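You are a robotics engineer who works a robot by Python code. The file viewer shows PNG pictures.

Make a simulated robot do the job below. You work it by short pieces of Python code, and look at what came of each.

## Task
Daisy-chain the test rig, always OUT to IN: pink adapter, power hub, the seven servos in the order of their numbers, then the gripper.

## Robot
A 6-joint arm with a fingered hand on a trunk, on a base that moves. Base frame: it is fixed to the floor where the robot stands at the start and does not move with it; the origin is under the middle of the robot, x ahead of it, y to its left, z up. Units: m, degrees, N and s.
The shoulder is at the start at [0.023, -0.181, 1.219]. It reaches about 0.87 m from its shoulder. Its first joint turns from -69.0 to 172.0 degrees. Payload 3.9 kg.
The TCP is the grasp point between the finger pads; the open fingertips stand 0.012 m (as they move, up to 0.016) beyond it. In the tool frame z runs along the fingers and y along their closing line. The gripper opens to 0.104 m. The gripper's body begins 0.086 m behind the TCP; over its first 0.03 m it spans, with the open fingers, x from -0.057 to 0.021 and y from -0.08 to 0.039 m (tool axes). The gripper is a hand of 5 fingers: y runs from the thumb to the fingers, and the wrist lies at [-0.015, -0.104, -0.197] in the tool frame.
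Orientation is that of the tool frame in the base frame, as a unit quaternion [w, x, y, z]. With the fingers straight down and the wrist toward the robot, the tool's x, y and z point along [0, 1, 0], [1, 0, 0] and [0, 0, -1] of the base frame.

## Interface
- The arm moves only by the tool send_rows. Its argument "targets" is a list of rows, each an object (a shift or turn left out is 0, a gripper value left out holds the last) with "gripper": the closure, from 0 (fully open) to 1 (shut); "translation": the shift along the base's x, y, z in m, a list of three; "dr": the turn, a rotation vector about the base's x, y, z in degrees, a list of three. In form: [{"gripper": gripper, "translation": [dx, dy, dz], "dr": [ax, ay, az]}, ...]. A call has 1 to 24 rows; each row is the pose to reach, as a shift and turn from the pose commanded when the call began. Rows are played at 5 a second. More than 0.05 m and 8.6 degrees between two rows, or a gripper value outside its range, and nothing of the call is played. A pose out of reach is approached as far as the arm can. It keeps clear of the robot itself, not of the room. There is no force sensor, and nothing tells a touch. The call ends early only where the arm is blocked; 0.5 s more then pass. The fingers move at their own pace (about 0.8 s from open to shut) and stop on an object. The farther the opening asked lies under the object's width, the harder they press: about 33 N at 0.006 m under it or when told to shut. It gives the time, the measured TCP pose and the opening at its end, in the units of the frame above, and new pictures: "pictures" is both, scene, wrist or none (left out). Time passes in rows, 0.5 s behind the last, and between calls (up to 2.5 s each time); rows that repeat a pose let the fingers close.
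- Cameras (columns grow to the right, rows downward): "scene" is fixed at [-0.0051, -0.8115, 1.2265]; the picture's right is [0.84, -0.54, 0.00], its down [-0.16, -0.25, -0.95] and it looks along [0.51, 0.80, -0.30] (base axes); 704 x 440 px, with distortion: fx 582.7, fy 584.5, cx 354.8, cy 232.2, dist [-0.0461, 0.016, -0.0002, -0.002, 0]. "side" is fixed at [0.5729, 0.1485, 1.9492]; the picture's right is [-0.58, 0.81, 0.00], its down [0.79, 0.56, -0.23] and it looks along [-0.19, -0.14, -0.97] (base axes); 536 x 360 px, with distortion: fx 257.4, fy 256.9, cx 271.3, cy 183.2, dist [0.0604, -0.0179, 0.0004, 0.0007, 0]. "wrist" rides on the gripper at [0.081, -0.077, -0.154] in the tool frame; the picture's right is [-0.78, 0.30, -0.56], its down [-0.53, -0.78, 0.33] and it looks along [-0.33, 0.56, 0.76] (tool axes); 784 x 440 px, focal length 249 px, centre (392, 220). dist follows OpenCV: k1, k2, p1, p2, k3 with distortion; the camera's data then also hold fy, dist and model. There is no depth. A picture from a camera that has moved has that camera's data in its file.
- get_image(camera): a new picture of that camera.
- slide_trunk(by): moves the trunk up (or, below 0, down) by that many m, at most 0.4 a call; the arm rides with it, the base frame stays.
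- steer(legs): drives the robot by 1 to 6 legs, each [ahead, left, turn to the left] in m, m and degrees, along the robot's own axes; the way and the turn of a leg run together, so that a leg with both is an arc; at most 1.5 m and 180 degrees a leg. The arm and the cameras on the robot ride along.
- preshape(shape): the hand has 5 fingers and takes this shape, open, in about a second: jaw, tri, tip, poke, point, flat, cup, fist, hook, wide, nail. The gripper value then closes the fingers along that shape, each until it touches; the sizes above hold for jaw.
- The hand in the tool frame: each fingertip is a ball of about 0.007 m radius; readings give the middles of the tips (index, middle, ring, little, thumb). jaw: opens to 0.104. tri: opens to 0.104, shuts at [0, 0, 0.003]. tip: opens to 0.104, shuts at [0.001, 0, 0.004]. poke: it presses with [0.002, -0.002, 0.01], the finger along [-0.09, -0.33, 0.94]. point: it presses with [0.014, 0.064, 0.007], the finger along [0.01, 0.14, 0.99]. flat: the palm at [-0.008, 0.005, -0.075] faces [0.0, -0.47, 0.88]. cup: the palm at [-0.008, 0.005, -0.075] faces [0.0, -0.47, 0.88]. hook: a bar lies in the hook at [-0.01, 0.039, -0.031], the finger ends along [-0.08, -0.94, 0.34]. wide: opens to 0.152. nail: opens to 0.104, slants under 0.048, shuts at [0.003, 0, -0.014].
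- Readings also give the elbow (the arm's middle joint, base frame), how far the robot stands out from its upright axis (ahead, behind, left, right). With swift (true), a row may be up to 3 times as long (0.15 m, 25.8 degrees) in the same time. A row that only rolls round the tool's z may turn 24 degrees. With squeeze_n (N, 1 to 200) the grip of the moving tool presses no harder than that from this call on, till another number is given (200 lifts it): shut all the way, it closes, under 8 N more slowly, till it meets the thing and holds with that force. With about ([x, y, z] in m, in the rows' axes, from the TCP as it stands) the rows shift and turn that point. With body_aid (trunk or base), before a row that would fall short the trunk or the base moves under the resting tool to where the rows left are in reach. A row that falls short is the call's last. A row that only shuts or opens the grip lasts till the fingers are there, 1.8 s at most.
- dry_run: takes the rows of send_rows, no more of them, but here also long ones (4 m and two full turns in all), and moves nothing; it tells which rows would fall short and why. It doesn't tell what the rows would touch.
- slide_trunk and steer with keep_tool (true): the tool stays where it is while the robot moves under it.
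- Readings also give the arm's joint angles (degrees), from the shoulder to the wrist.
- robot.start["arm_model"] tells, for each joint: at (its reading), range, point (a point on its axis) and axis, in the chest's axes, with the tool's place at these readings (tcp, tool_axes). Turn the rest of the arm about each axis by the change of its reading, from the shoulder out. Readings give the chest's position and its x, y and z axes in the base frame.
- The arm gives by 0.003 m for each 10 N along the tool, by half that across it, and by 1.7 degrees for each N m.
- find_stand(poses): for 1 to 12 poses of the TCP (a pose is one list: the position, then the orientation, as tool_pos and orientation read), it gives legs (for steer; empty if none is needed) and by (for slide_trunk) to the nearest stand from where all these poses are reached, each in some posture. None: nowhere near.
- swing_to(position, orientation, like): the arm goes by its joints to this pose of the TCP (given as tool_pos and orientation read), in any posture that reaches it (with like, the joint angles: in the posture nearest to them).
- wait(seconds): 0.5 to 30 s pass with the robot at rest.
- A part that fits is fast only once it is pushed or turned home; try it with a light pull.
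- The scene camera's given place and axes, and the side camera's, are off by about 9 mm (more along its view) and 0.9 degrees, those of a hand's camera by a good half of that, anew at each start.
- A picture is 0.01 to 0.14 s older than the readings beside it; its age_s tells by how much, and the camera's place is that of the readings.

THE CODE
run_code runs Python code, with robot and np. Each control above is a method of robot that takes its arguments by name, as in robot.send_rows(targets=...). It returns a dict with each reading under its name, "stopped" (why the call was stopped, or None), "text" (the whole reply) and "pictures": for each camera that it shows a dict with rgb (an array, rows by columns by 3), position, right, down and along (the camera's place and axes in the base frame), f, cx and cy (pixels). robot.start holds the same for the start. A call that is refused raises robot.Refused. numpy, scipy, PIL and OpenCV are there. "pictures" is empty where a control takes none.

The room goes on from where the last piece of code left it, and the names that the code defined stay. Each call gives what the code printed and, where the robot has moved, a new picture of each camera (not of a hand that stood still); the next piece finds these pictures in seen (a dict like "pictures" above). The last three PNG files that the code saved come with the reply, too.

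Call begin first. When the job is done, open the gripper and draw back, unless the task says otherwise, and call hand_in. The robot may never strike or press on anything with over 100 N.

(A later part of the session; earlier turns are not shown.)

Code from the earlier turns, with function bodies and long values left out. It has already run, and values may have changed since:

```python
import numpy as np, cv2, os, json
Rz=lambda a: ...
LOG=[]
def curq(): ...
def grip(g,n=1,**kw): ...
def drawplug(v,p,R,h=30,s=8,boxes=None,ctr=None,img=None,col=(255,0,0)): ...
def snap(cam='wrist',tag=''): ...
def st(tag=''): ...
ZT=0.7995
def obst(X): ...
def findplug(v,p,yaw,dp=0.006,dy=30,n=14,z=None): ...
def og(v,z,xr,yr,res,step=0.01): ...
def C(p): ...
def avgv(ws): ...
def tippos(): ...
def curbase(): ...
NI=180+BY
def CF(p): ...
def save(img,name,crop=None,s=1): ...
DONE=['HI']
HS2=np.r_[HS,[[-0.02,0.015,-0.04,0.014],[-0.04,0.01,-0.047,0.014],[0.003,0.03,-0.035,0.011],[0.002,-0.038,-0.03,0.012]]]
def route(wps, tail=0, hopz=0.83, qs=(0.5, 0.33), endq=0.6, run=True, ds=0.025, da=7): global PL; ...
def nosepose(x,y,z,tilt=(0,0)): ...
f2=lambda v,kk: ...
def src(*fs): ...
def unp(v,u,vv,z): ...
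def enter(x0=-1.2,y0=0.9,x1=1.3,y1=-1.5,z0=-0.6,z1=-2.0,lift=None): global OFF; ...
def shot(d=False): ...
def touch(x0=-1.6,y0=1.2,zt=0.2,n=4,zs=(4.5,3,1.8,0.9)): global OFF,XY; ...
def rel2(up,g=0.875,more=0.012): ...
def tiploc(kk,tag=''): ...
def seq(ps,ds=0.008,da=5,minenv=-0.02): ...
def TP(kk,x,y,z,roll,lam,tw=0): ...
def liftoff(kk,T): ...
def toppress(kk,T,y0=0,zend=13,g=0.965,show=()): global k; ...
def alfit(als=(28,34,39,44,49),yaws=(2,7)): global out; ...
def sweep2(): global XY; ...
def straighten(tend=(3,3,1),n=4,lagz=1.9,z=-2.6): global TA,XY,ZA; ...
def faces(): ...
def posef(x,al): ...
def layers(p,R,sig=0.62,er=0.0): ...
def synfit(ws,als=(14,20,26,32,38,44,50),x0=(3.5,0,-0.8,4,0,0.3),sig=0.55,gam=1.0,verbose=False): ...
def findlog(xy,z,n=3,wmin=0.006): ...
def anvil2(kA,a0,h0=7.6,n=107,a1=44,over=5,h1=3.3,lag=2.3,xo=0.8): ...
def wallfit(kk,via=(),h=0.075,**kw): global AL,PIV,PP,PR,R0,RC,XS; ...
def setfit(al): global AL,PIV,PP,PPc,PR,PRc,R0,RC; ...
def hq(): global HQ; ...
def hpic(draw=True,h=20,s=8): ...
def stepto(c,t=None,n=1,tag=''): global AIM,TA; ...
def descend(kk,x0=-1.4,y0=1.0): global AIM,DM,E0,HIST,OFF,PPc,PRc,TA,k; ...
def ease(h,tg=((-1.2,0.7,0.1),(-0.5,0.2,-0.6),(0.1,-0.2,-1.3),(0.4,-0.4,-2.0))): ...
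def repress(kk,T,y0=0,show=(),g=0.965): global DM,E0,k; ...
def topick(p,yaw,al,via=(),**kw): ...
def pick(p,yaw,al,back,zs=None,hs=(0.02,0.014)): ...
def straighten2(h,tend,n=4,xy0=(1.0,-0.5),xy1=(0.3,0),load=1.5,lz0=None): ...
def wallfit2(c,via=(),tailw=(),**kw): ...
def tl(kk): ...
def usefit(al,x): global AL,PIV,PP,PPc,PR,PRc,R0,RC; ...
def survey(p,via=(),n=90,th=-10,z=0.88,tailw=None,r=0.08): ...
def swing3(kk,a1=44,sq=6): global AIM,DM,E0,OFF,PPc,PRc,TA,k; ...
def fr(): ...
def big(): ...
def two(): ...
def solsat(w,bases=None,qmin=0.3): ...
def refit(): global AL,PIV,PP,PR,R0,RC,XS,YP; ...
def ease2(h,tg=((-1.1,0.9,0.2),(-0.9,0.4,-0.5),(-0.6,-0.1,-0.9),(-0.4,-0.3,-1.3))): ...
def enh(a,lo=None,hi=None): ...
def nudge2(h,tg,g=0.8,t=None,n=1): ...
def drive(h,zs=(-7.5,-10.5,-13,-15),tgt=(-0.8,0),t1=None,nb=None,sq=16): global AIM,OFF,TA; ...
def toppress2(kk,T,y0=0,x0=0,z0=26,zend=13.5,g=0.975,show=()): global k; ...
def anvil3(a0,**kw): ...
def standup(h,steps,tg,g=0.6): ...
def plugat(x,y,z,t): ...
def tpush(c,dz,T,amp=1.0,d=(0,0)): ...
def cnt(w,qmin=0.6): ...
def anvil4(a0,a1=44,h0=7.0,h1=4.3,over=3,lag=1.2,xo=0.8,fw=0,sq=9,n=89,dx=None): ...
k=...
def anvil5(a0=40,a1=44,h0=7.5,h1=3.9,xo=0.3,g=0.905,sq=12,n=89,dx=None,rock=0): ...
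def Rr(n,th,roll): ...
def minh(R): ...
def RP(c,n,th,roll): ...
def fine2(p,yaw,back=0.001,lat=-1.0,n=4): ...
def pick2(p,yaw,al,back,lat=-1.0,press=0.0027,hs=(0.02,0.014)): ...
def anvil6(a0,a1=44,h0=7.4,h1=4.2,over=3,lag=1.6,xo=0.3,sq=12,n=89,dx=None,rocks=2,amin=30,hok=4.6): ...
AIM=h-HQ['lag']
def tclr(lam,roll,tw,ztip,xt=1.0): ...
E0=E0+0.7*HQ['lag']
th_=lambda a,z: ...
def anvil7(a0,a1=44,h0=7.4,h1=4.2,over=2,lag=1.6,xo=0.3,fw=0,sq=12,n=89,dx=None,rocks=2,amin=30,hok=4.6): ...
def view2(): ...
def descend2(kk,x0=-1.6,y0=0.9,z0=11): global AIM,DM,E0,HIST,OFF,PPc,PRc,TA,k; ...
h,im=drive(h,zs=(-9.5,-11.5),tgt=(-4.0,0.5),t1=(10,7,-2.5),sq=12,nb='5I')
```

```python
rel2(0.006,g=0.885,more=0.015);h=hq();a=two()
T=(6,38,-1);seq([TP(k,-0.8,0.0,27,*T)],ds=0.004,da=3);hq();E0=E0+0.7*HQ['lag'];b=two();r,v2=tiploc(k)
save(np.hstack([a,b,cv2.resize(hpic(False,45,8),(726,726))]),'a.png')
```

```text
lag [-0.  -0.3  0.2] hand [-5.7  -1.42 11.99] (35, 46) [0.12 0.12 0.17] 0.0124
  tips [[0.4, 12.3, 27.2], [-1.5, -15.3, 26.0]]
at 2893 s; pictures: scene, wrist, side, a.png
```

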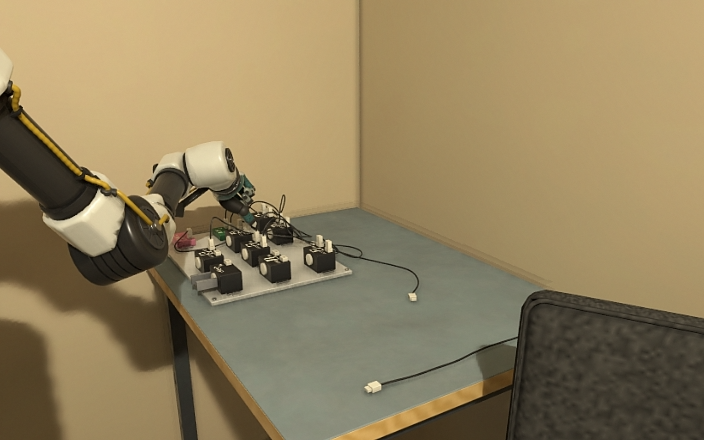

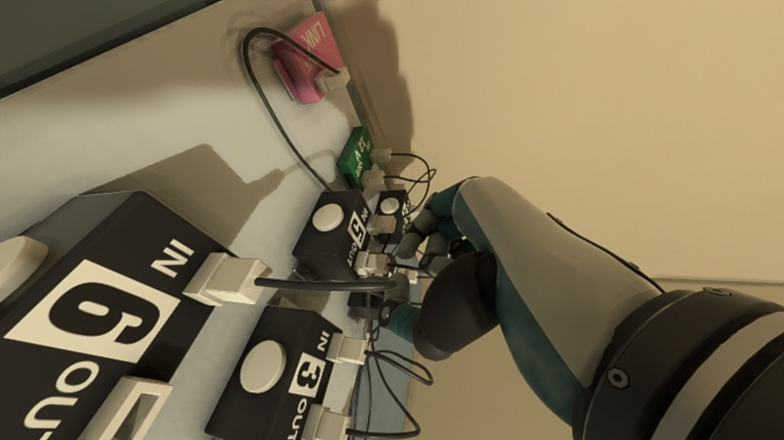

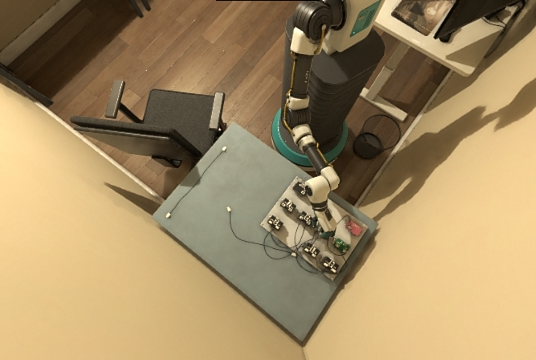

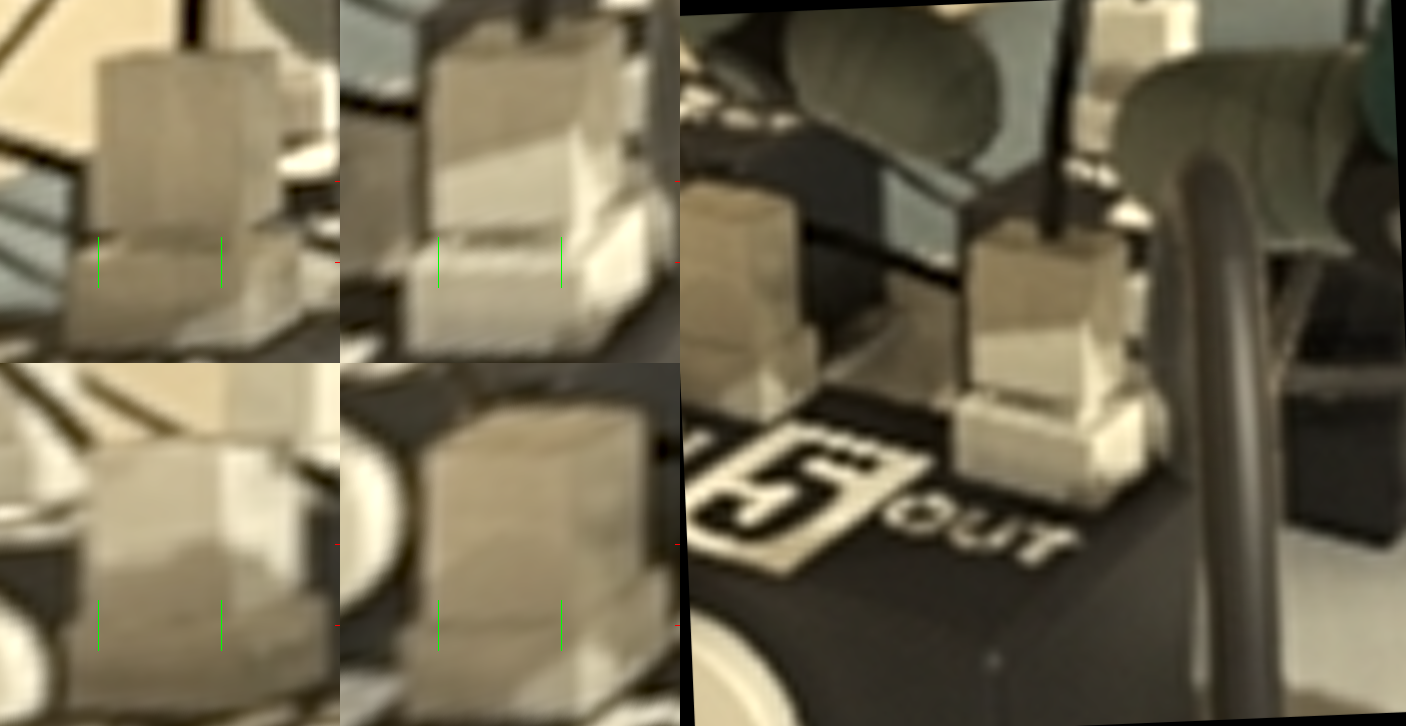

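```python
T=(4,38,-1);c=np.array([-1.0,0.5,26.5]);seq([TP(k,*c,*T)],ds=0.004);grip(0.97,3,squeeze_n=20);ims=[]
c,a=tpush(c,-5,T,0.3);ims.append(a)
c,a=tpush(c,-3,T,0.7);ims.append(a)
c,a=tpush(c,-2.5,T,0.7);ims.append(a)
save(np.hstack(ims),'a.png');print(c)
```

```text
lag [ 0.4 -0.3  2.5] hand [-5.41 -0.71  8.37] (31, 43) [0.13 0.13 0.16] 0.004
  tips [[-0.4, 9.1, 24.1], [-0.2, -8.4, 25.4]]
 lag [ 0.2 -0.1  4.1] hand [-5.6  -0.51  7.  ] (29, 39) [0.13 0.13 0.17] 0.0042
  tips [[-1.0, 9.0, 22.9], [0.3, -10.0, 22.9]]
 lag [-0.6  1.3  4.3] hand [-6.38  0.87  4.71] (28, 37) [0.13 0.13 0.18] 0.0033
  tips [[-1.2, 9.5, 19.7], [-2.0, -5.2, 22.3]]
[-1.   0.5 16. ]
at 2903 s; pictures: scene, wrist, side, a.png
```

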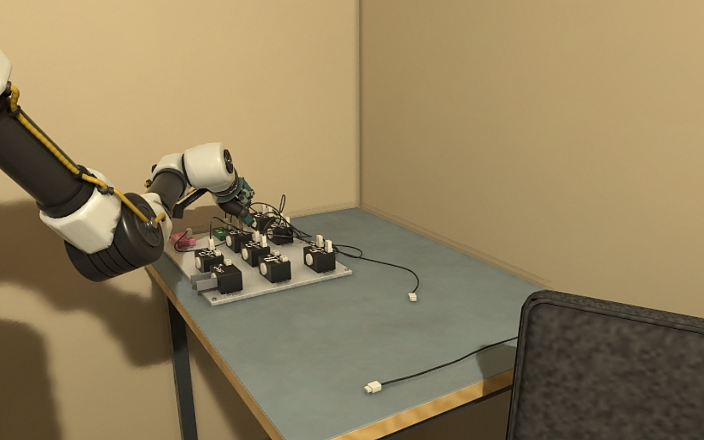

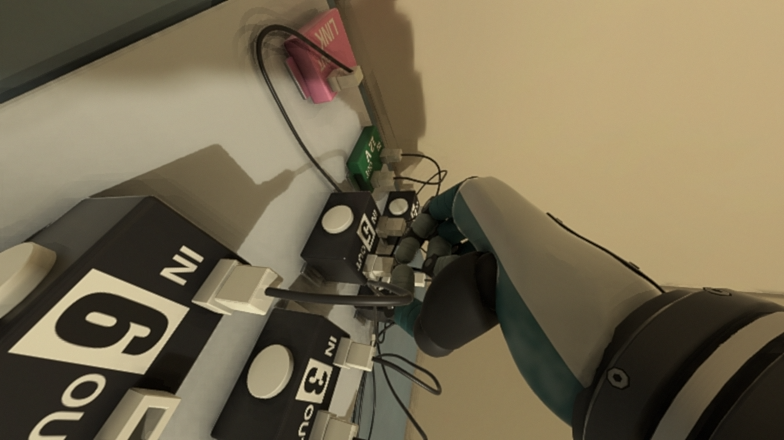

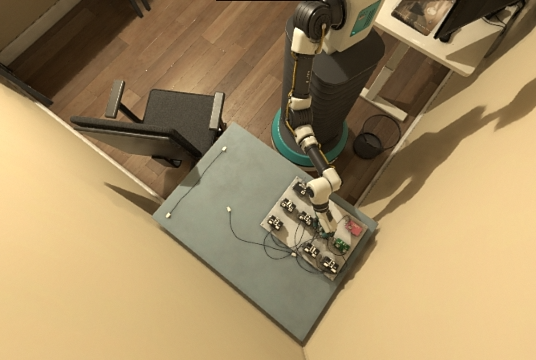

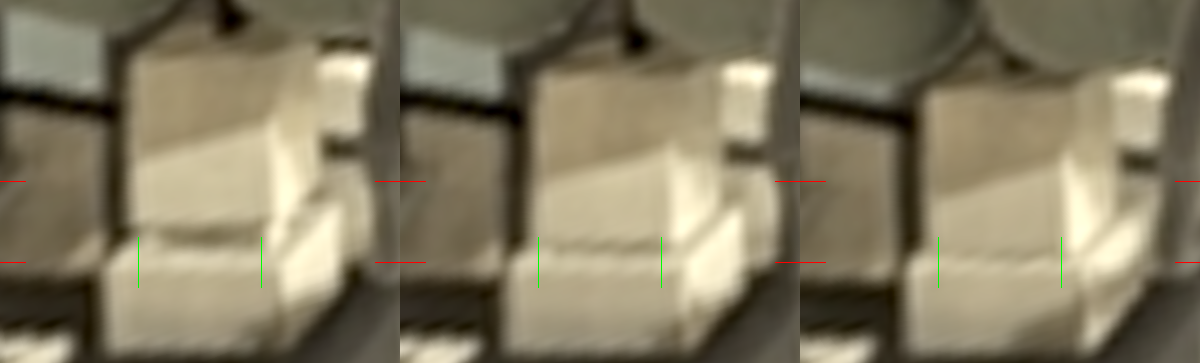

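```python
c,a=tpush(c,-1.5,T,0.5);liftoff(k,T);hq();save(np.hstack([np.vstack([a[:,40:380],f2(HQ['v'],'6I')[:,40:380]]),two(),cv2.resize(hpic(False,45,8),(726,726))]),'a.png');print(DONE)
```

```text
lag [-0.5  1.   4.9] hand [-6.3   0.56  3.83] (30, 38) [0.12 0.11 0.17] 0.004
  tips [[-0.9, 10.7, 17.9], [-0.6, -7.0, 22.2]]
['HI', 'LO', '1I', 'HO', '1O', '2I', '3I', '2O', '3O', '4I', '5I', '4O', '6I', '5O']
at 2909 s; pictures: scene, wrist, side, a.png
```

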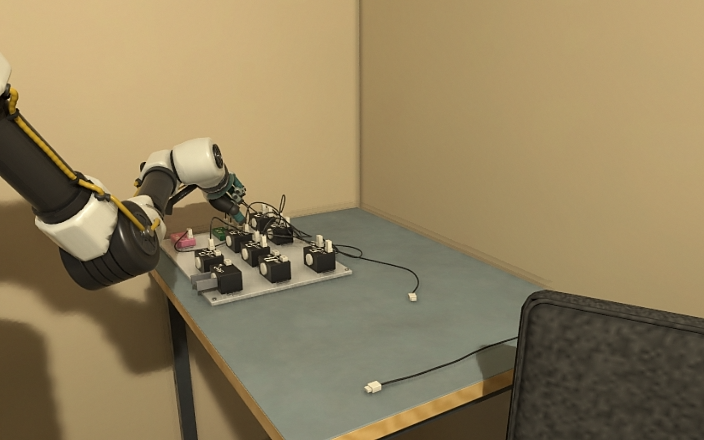

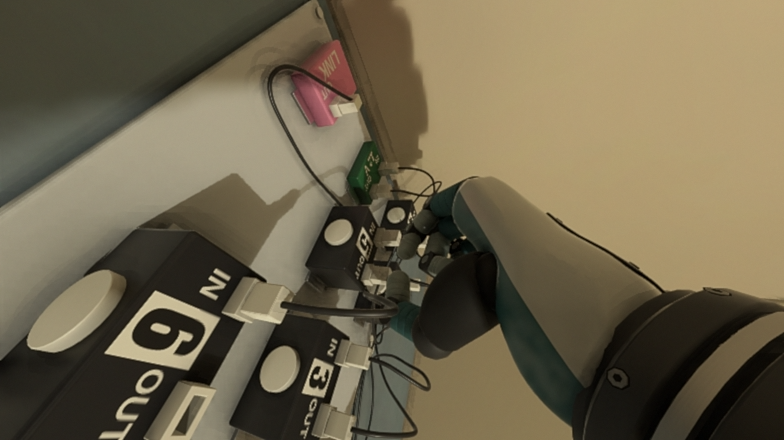

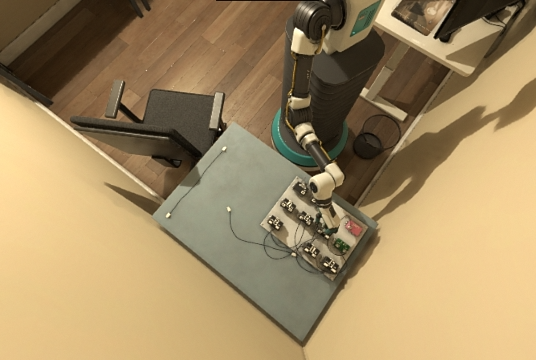

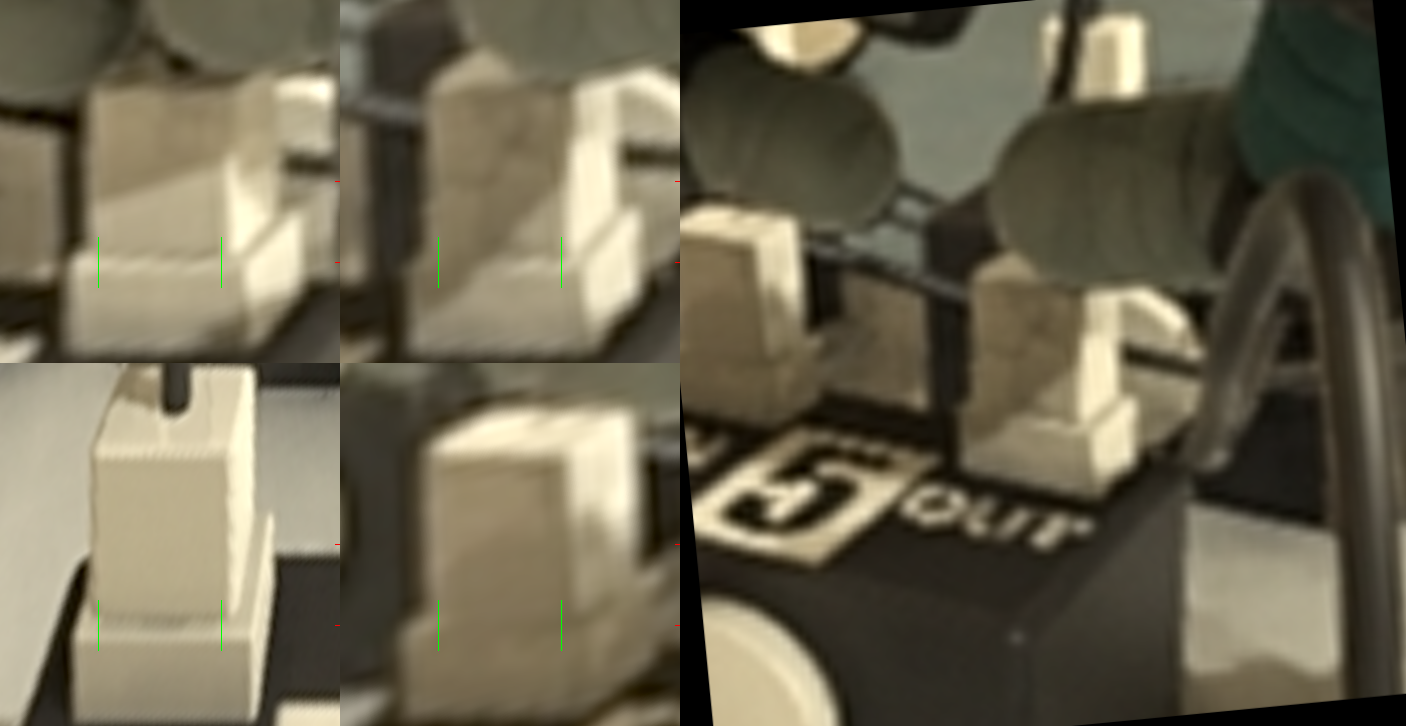

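```python
cands=[i for i in range(len(LOG)-120,len(LOG)) if 'position' in LOG[i] and LOG[i]['rgb'].shape[1]==784]
j=sorted(cands,key=lambda i:LOG[i]['position'][2])[:2];print(j,[np.round(LOG[i]['position'],3) for i in j])
w=avgv([LOG[i] for i in j]);a=cv2.resize(np.clip(w['rgb'],0,255).astype(np.uint8)[245:335,290:410],None,fx=8,fy=8,interpolation=cv2.INTER_CUBIC);save(enh(a),'a.png')
```

```text
[2109, 2110] [array([0.172, 0.152, 0.866]), array([0.172, 0.152, 0.866])]
at 2909 s; pictures: a.png
```

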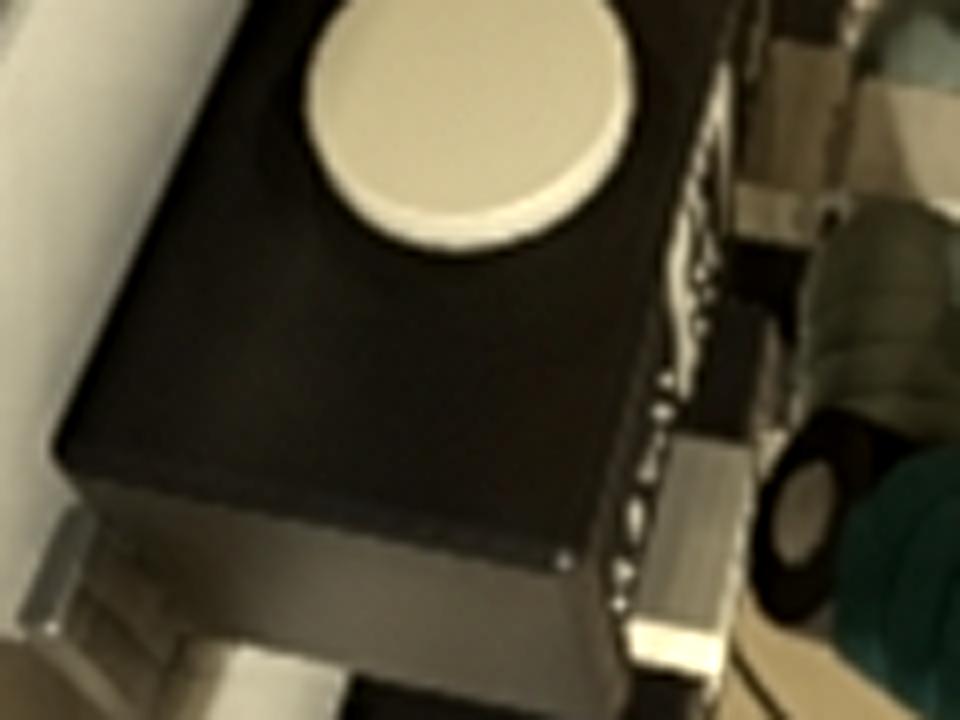

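```python
j=sorted([i for i in cands if LOG[i]['position'][0]>0.25],key=lambda i:LOG[i]['position'][2])[:2];print(j,[np.round(LOG[i]['position'],3) for i in j])
w=avgv([LOG[i] for i in j]);a=cv2.resize(np.clip(w['rgb'],0,255).astype(np.uint8)[245:335,290:410],None,fx=8,fy=8,interpolation=cv2.INTER_CUBIC);save(enh(a),'a.png')
```

```text
[2211, 2212] [array([0.266, 0.205, 0.874]), array([0.266, 0.205, 0.874])]
at 2909 s; pictures: a.png
```

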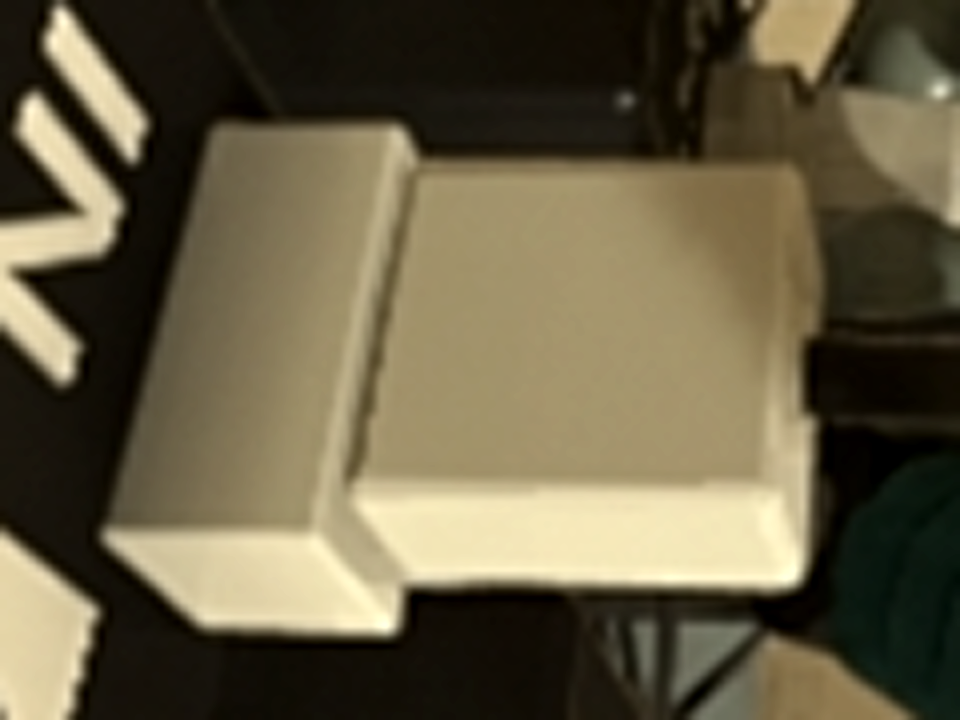

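```python
c=tippos();grip(0.8,1)
route([[c[0]-0.012,c[1],0.93,NI,36],[c[0]-0.01,c[1],0.99,NI,25],[0.48,0.22,1.0,140,0],[0.60,0.16,0.96,100,-10],[0.63,0.15,0.93,95,-10]],hopz=0.95)
v=C(avgv([snap(),snap()]));save(og(v,ZT+0.004,(0.48,0.72),(0.05,0.40),0.0003,step=0.02),'a.png');print(curbase())
```

```text
base [-0.24 -0.1  67.3   1.25] poses 0 4 u 1.3 [ 27.  21.  76.   6. -53. -35.] [ 36.  28.  85.  23. -77. -33.]
base [-0.13 -0.1  68.55  1.25] poses 4 16 u 1.3 [ 28.  17. 105.  10. -88. -27.] [ 26.  43.  73.  16. -72.  57.]
planned in 9 s
hop to [-0.129 -0.095 68.6    1.252] want [-0.127 -0.098 68.552  1.251] u 0.94 tool moved [ 0.6  1.9 -0.3] q [ 27.  17. 106.  10. -88. -26.]
[-0.1285 -0.0947 68.6     1.2527]
at 2920 s; pictures: scene, wrist, side, a.png
```

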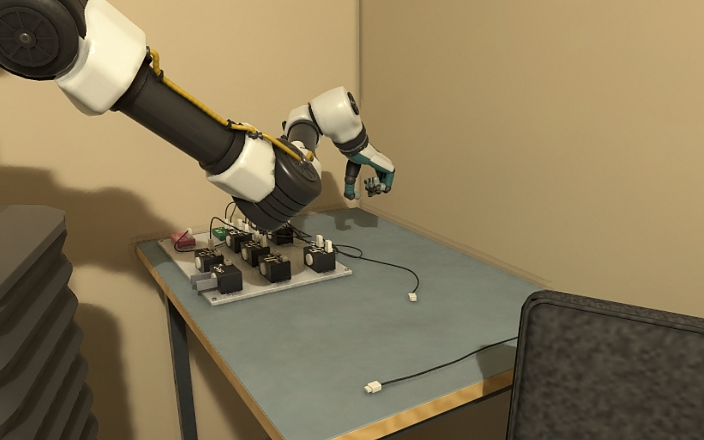

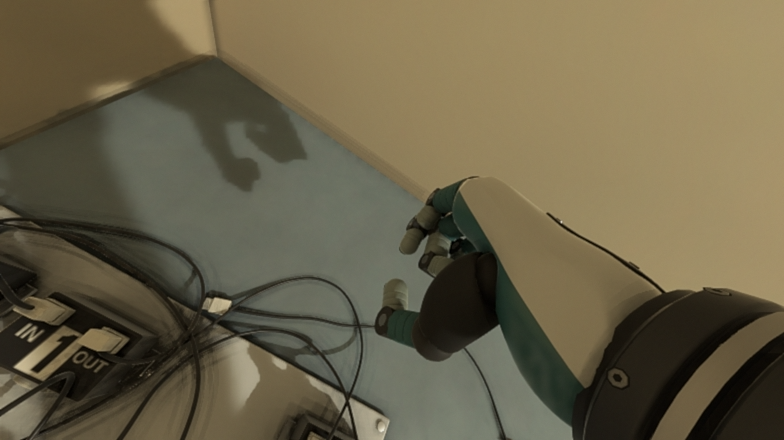

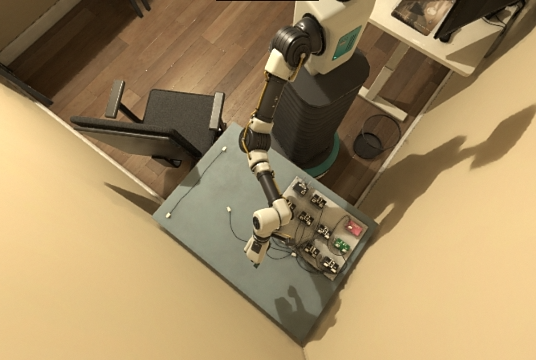

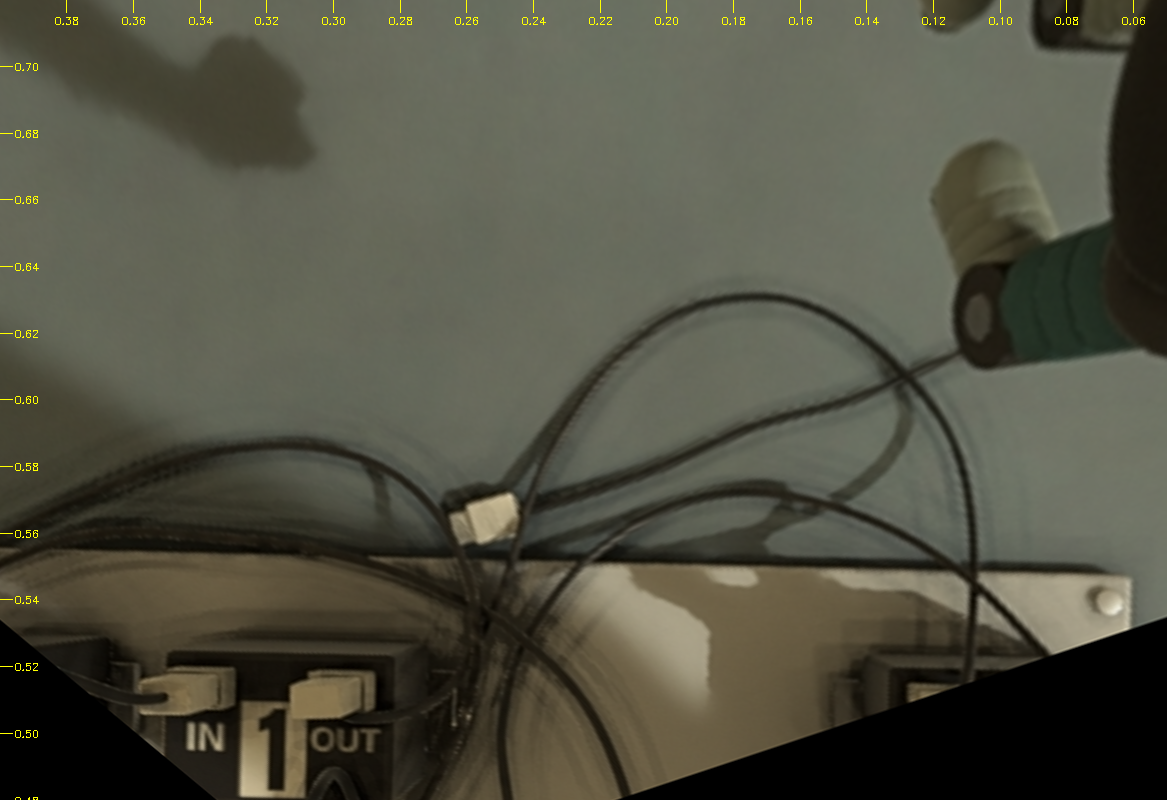

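```python
s0=snap('scene');s_=CF(s0);p=unp(s_,412.5,297,ZT+0.004);print(p,[ (n_,cnt([p[0],p[1],0.806,n_,-14])) for n_ in (210,225,240,255)])
v,im=survey(p,via=[[0.60,0.05,0.93,130,-10],[0.58,-0.04,0.91,180,-10]],n=205,th=-12,z=0.87,tailw=[[p[0],p[1],0.807,205,-14]],r=0.06)
p,yaw,s1=findplug(v,p,235,0.005,40,30);print(p,yaw,s1,curbase(),np.round(curq()))
save(im,'a.png');save(drawplug(v,p,Rz(yaw),h=30,s=7),'b.png')
```

```text
[ 0.5717 -0.0891  0.8035] [(210, '3/0'), (225, '4/0'), (240, '3/0'), (255, '3/0')]
base [-0.13 -0.09 68.6   1.25] poses 0 0 u 1.3 [ 24.  44.  74.  17. -71.  57.] [ 24.  44.  74.  17. -71.  57.]
base [-0.06 -0.14 58.29  1.25] poses 0 14 u 0.76 [ 36.  19.  74.  -5. -77.  50.] [ 26.  48.  50.  81. -95. -80.]
planned in 8 s
hop to [-0.054 -0.136 58.1    1.252] want [-0.055 -0.135 58.293  1.253] u 0.94 tool moved [-0.5 -0.6 -0.9] q [ 37.  18.  74.  -6. -79.  50.]
[ 0.5717 -0.0883  0.8033] 244.97251354199483 53.501137734700464 [-0.0536 -0.1358 58.1     1.2504] [ 26.  53.  61.  86. -97. -72.]
at 2929 s; pictures: scene, wrist, side, a.png, b.png
```

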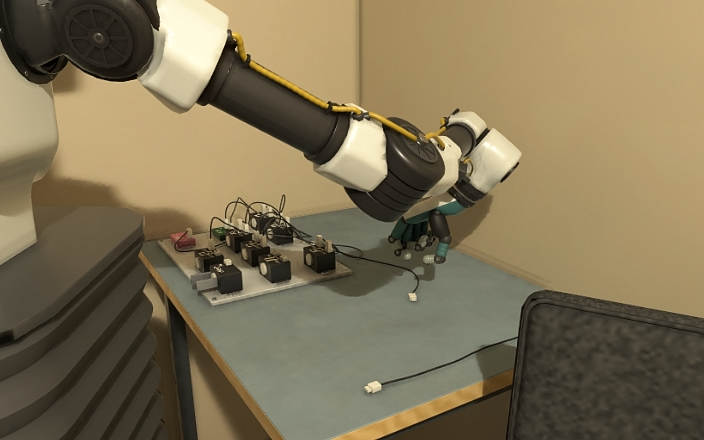

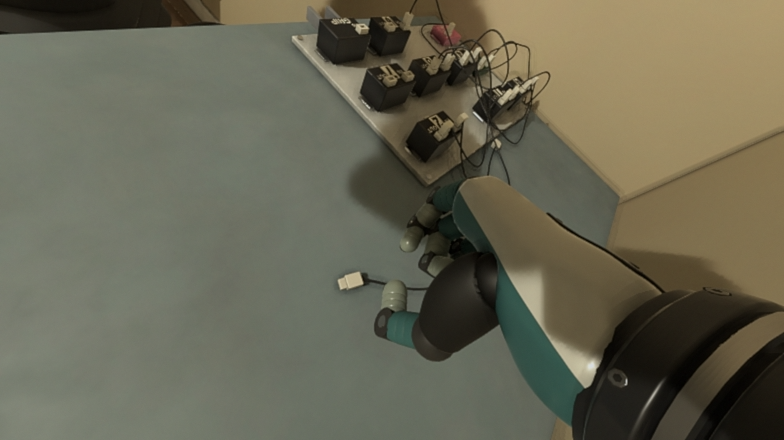

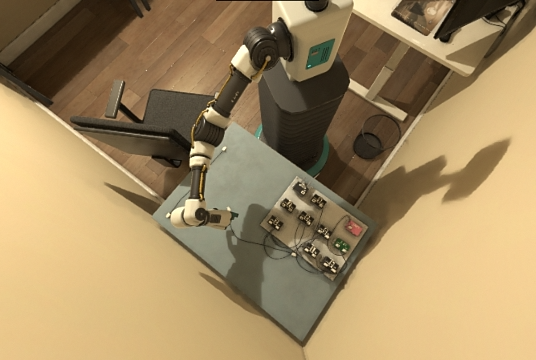

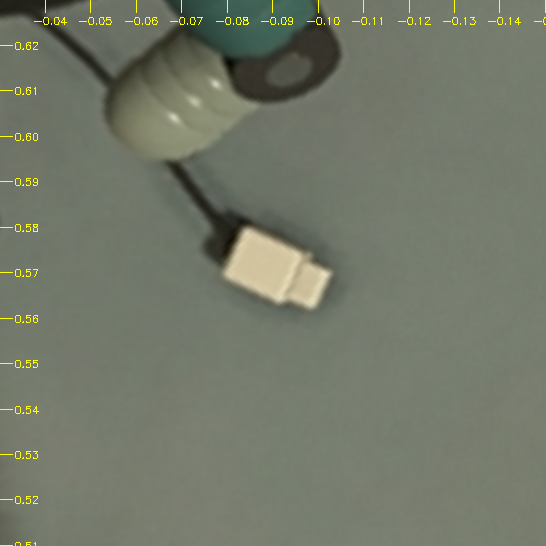

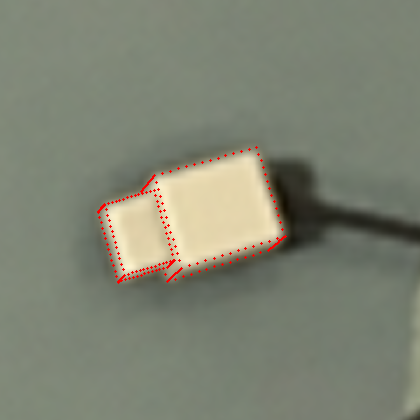

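```python
for n_,th in ((245,-6),(235,-6),(225,-6),(245,-12),(235,0),(245,0)):
    print(n_,th,cnt([p[0],p[1],0.806,n_,th]),cnt([p[0],p[1],0.85,n_,th]))
try: route([[p[0],p[1],0.865,225,-8],[p[0],p[1],0.86,245,-8],[p[0],p[1],0.838,245,-8],[p[0],p[1],0.807,245,-8],[p[0],p[1],0.85,245,-8]],tail=2,hopz=0.835,run=False)
except Exception as e: print(e)
```

```text
245 -6 3/0 3/0
235 -6 4/0 2/0
225 -6 4/0 4/0
245 -12 3/0 2/0
235 0 5/0 5/0
245 0 3/0 2/0
base [-0.05 -0.14 58.1   1.25] poses 0 2 u 0.82 [ 27.  52.  59.  85. -98. -73.] [  27.   51.   60.   82. -104.  -84.]
base [-0.01  0.   63.34  1.33] poses 2 9 u 0.71 [ -22.   72.   65.  121.  -76. -103.] [  -9.   62.   63.   98.  -94. -118.]
planned in 3 s
at 2929 s; pictures: none, as the robot has not moved
```

```python
p,yaw,s1,a=topick(p,yaw,8,via=[[p[0],p[1],0.865,225,-8],[p[0],p[1],0.86,245,-8]],hopz=0.835);print(curbase(),np.round(curq()))
p,yaw,im=pick2(p,yaw,8,0.0010,press=0.0023);save(im,'a.png')
```

```text
base [-0.05 -0.14 58.1   1.25] poses 0 2 u 0.82 [ 27.  52.  59.  85. -98. -73.] [  27.   51.   60.   82. -104.  -84.]
base [-0.01  0.   63.34  1.33] poses 2 9 u 0.71 [ -22.   72.   65.  121.  -76. -103.] [  -9.   62.   63.   98.  -94. -118.]
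planned in 4 s
hop to [-0.006  0.002 63.2    1.327] want [-0.009  0.001 63.345  1.33 ] u 0.62 tool moved [-1.6 -1.  -1.1] q [ -28.   75.   68.  127.  -72. -104.]
[ 0.5723 -0.0889  0.8033] 245.3 46
[-0.0062  0.0017 63.2     1.3271] [ -10.   62.   65.   98.  -92. -118.]
plug [ 0.572  -0.0877  0.8033] 245.7 spread [0.2  0.27 0.  ] scores [50, 49] bias [-0.8 -0.3 -0.2]
down dp [1.1 0.2 1.9] w 0.0232 [0.0026, 0.0187, -0.0144] [0.0032, -0.0196, -0.0152]
tip mid rel plug [-1.8 -1.8  5. ] 245.4 59
tip mid rel plug [-1.3 -0.3  5. ] 245.3 54
tip mid rel plug [-0.5 -0.7  5. ] 245.0 57
shut dp [-1.1  1.2  2. ] w 0.0096 [0.0031, 0.0108, -0.014] [0.0024, -0.0129, -0.0163]
up dp [-1.1  0.7  0.3] w 0.0092 [0.0031, 0.0108, -0.014] [0.0024, -0.0129, -0.0163]
at 2947 s; pictures: scene, wrist, side, a.png
```

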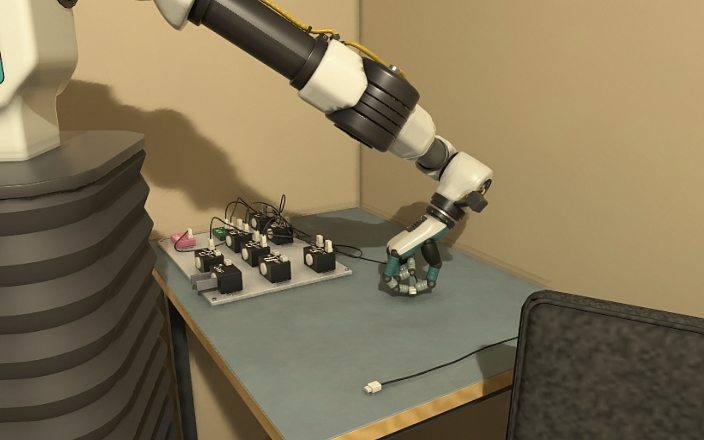

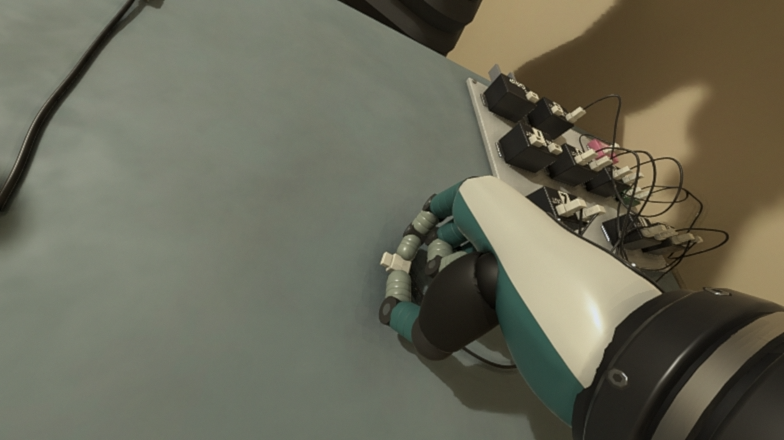

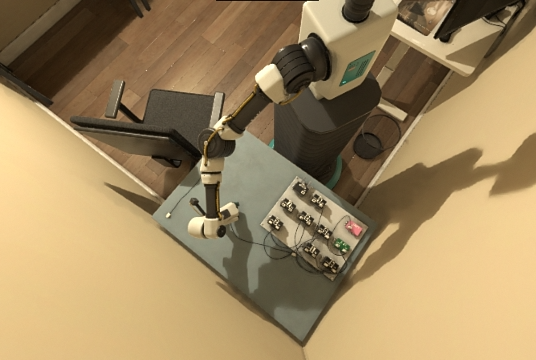

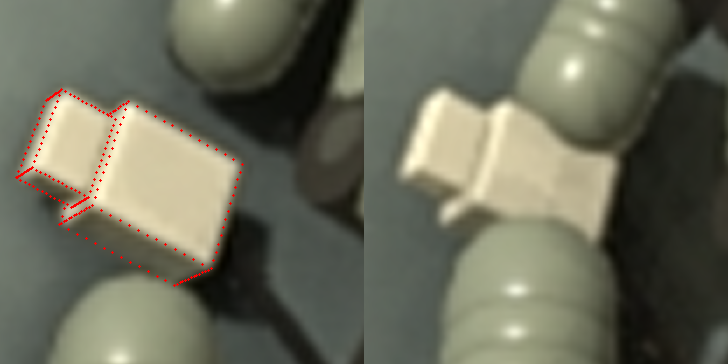

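```python
def sceneview(box=(290,215,450,310),s=6):
    s0=snap('scene');return cv2.resize(s0['rgb'][box[1]:box[3],box[0]:box[2]],None,fx=s,fy=s,interpolation=cv2.INTER_CUBIC)
a=sceneview()
route([[0.572,-0.088,0.86,235,-8],[0.59,-0.10,0.865,190,-10],[0.60,-0.12,0.86,160,-10],[0.60,-0.17,0.86,160,-10]],hopz=0.835,ds=0.015)
b=sceneview();save(np.vstack([a,b]),'a.png');st();print(curbase())
```

```text
base [-0.01  0.   63.2   1.33] poses 0 3 u 0.8 [  -3.   56.   57.   90.  -96. -122.] [ -21.   70.   66.  117.  -80. -108.]
base [-0.03 -0.1  55.95  1.33] poses 3 12 u 0.81 [  23.   45.   52.   74. -102. -101.] [-28.  74.  76. 125. -37. -56.]
planned in 6 s
hop to [-0.03  -0.098 56.1    1.327] want [-0.027 -0.097 55.951  1.327] u 0.77 tool moved [2.1 3.3 2.1] q [  22.   45.   56.   75. -102.  -98.]
 dp [-0.2 -0.6 -0.5] w 0.0083 [0.0031, 0.0108, -0.014] [0.002, -0.0128, -0.0159]
[-0.0295 -0.0981 56.2     1.3276]
at 2956 s; pictures: scene, wrist, side, a.png
```

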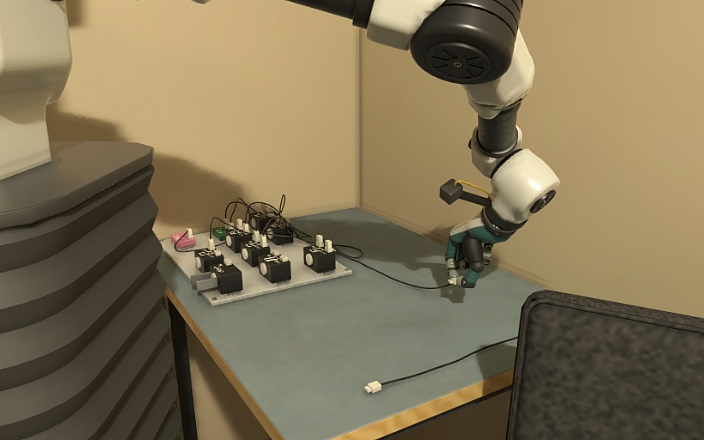

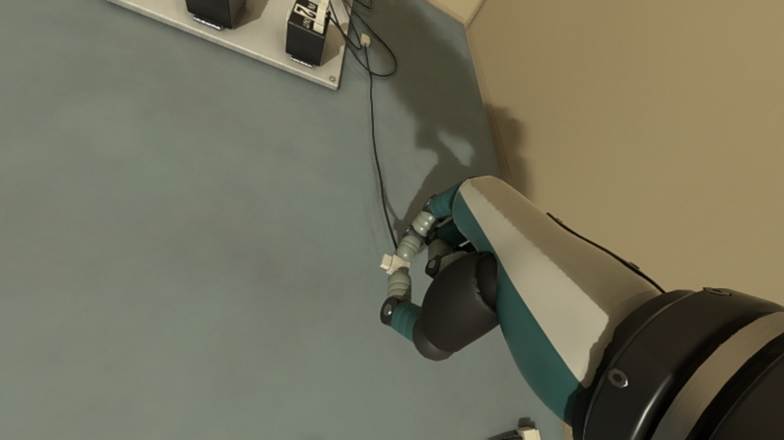

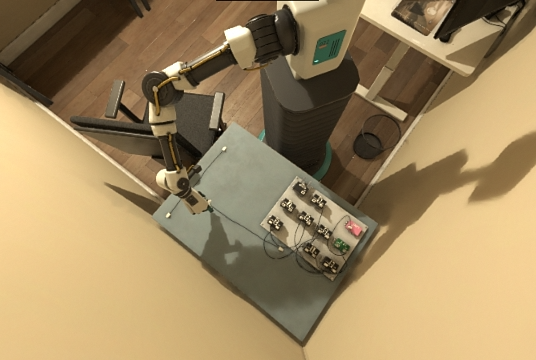

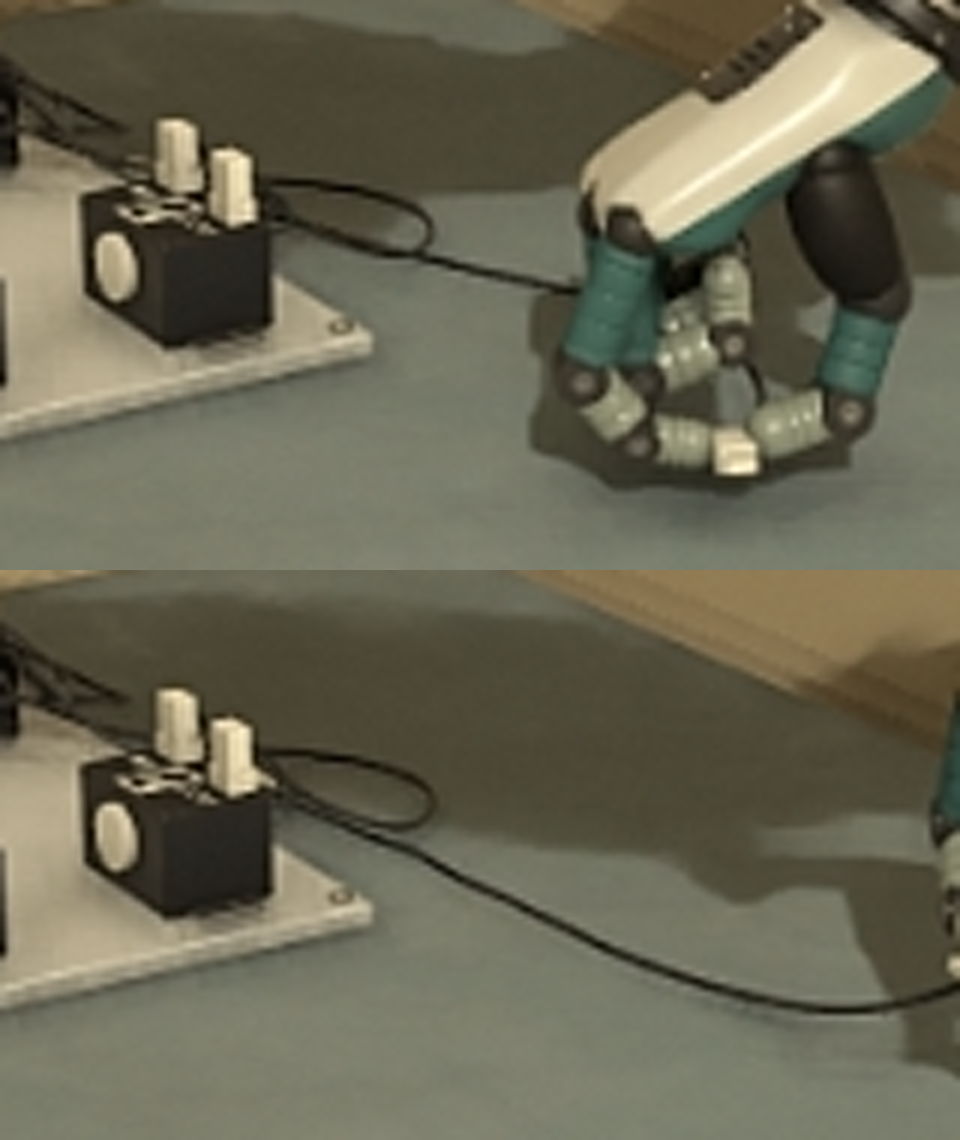

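```python
route([[0.595,-0.23,0.86,160,-10]],hopz=0.835,ds=0.012);a=sceneview();w1=snap()
route([[0.585,-0.30,0.86,160,-10]],hopz=0.835,ds=0.012)
b=sceneview();save(np.vstack([a,b]),'a.png');st();print(curbase())
```

```text
no plan
cover [425 227   0]
no plan
planned in 7 s
Traceback (most recent call last):
  File "code531", line 1, in <module>
    route([[0.595,-0.23,0.86,160,-10]],hopz=0.835,ds=0.012);a=sceneview();w1=snap()
    ~~~~~^^^^^^^^^^^^^^^^^^^^^^^^^^^^^^^^^^^^^^^^^^^^^^^^^^
RuntimeError: no plan
at 2956 s; pictures: none, as the robot has not moved
```

```python
print([(w_,cnt(w_)) for w_ in ([0.59,-0.23,0.88,110,-10],[0.58,-0.28,0.89,100,-10],[0.55,-0.27,0.92,110,-10],[0.5,-0.25,0.9,130,-10])])
route([[0.60,-0.17,0.875,125,-10],[0.59,-0.23,0.885,110,-10]],hopz=0.835,ds=0.012);a=sceneview();save(a,'a.png');st();print(curbase())
```

```text
[([0.59, -0.23, 0.88, 110, -10], '43/13'), ([0.58, -0.28, 0.89, 100, -10], '43/32'), ([0.55, -0.27, 0.92, 110, -10], '63/26'), ([0.5, -0.25, 0.9, 130, -10], '79/5')]
base [-0.03 -0.1  56.2   1.33] poses 0 0 u 0.79 [-29.  74.  77. 126. -37. -56.] [-29.  74.  77. 126. -37. -56.]
base [-0.07 -0.12 43.56  1.33] poses 0 6 u 1.02 [ 22.  44.  56.  76. -70. -54.] [-16.  56.  91.  45. -37.  34.]
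planned in 4 s
hop to [-0.06  -0.113 43.5    1.328] want [-0.066 -0.115 43.564  1.33 ] u 0.94 tool moved [-1.4 -2.4  0. ] q [ 18.  45.  61.  76. -69. -50.]
 dp [ 0.5 -1.1 -0.9] w 0.0079 [0.003, 0.0105, -0.0137] [0.0017, -0.0117, -0.0147]
[-0.06   -0.1133 43.5     1.3279]
at 2963 s; pictures: scene, wrist, side, a.png
```

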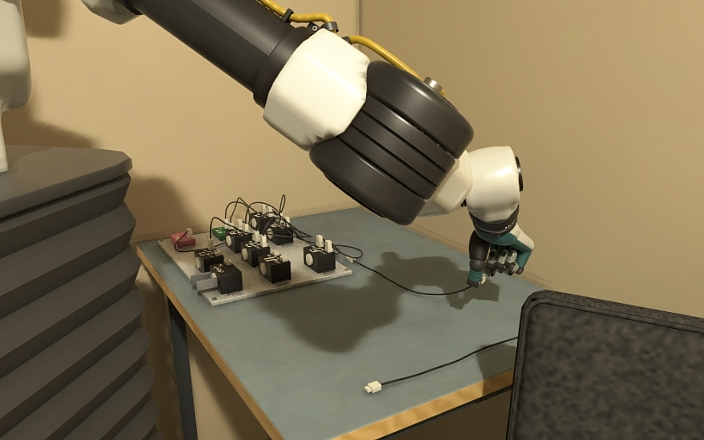

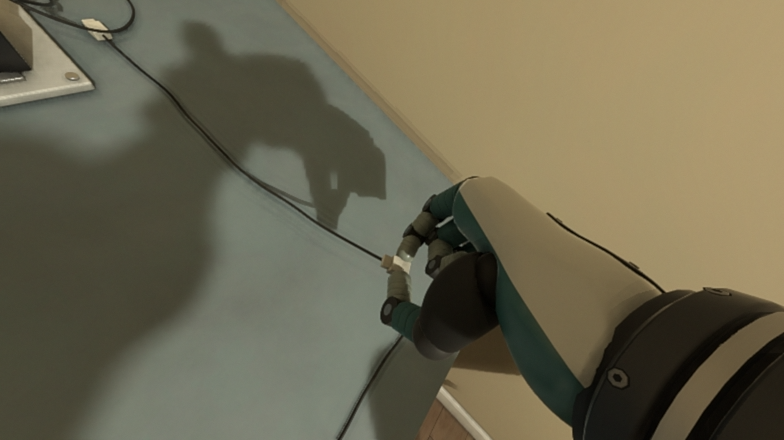

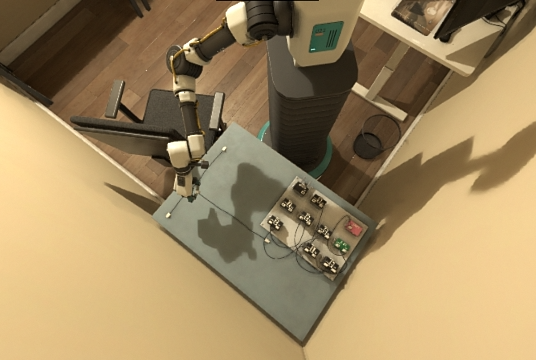

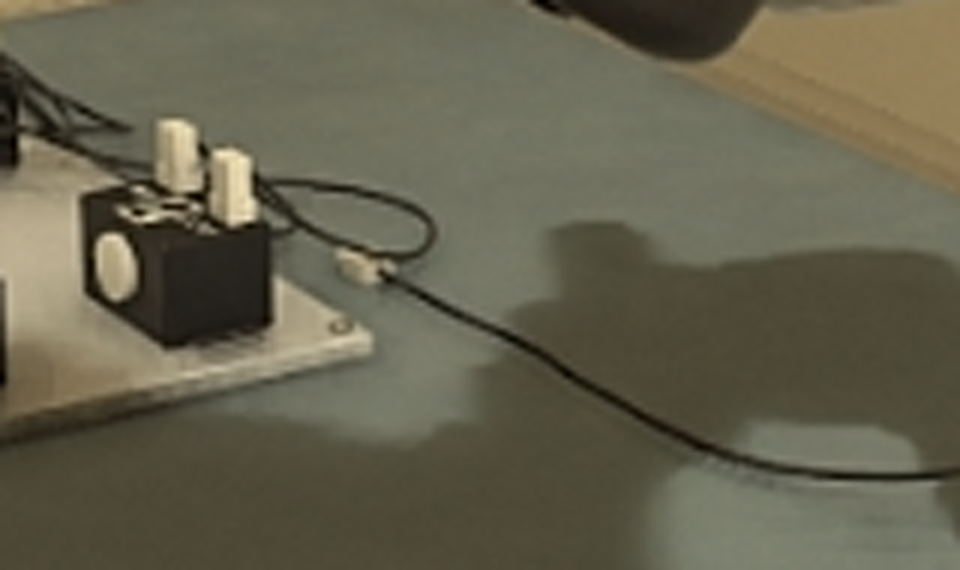

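```python
route([[0.58,-0.29,0.895,100,-10]],hopz=0.835,ds=0.012);a=sceneview();st()
save(a,'a.png')
```

```text
base [-0.06 -0.11 43.5   1.33] poses 0 0 u 1.21 [-17.  57.  92.  44. -37.  36.] [-17.  57.  92.  44. -37.  36.]
base [-0.1  -0.05 30.85  1.33] poses 0 2 u 0.67 [ 16.  40.  70.  50. -54.  -2.] [  7.  48.  75.  50. -49.  12.]
planned in 8 s
hop to [-0.101 -0.049 30.8    1.328] want [-0.101 -0.048 30.852  1.328] u 0.94 tool moved [ 1.4  0.8 -1.6] q [ 16.  40.  71.  49. -54.  -2.]
 dp [-0.4 -0.7  2. ] w 0.0079 [0.003, 0.0105, -0.0137] [0.0017, -0.0117, -0.0147]
at 2968 s; pictures: scene, wrist, side, a.png
```

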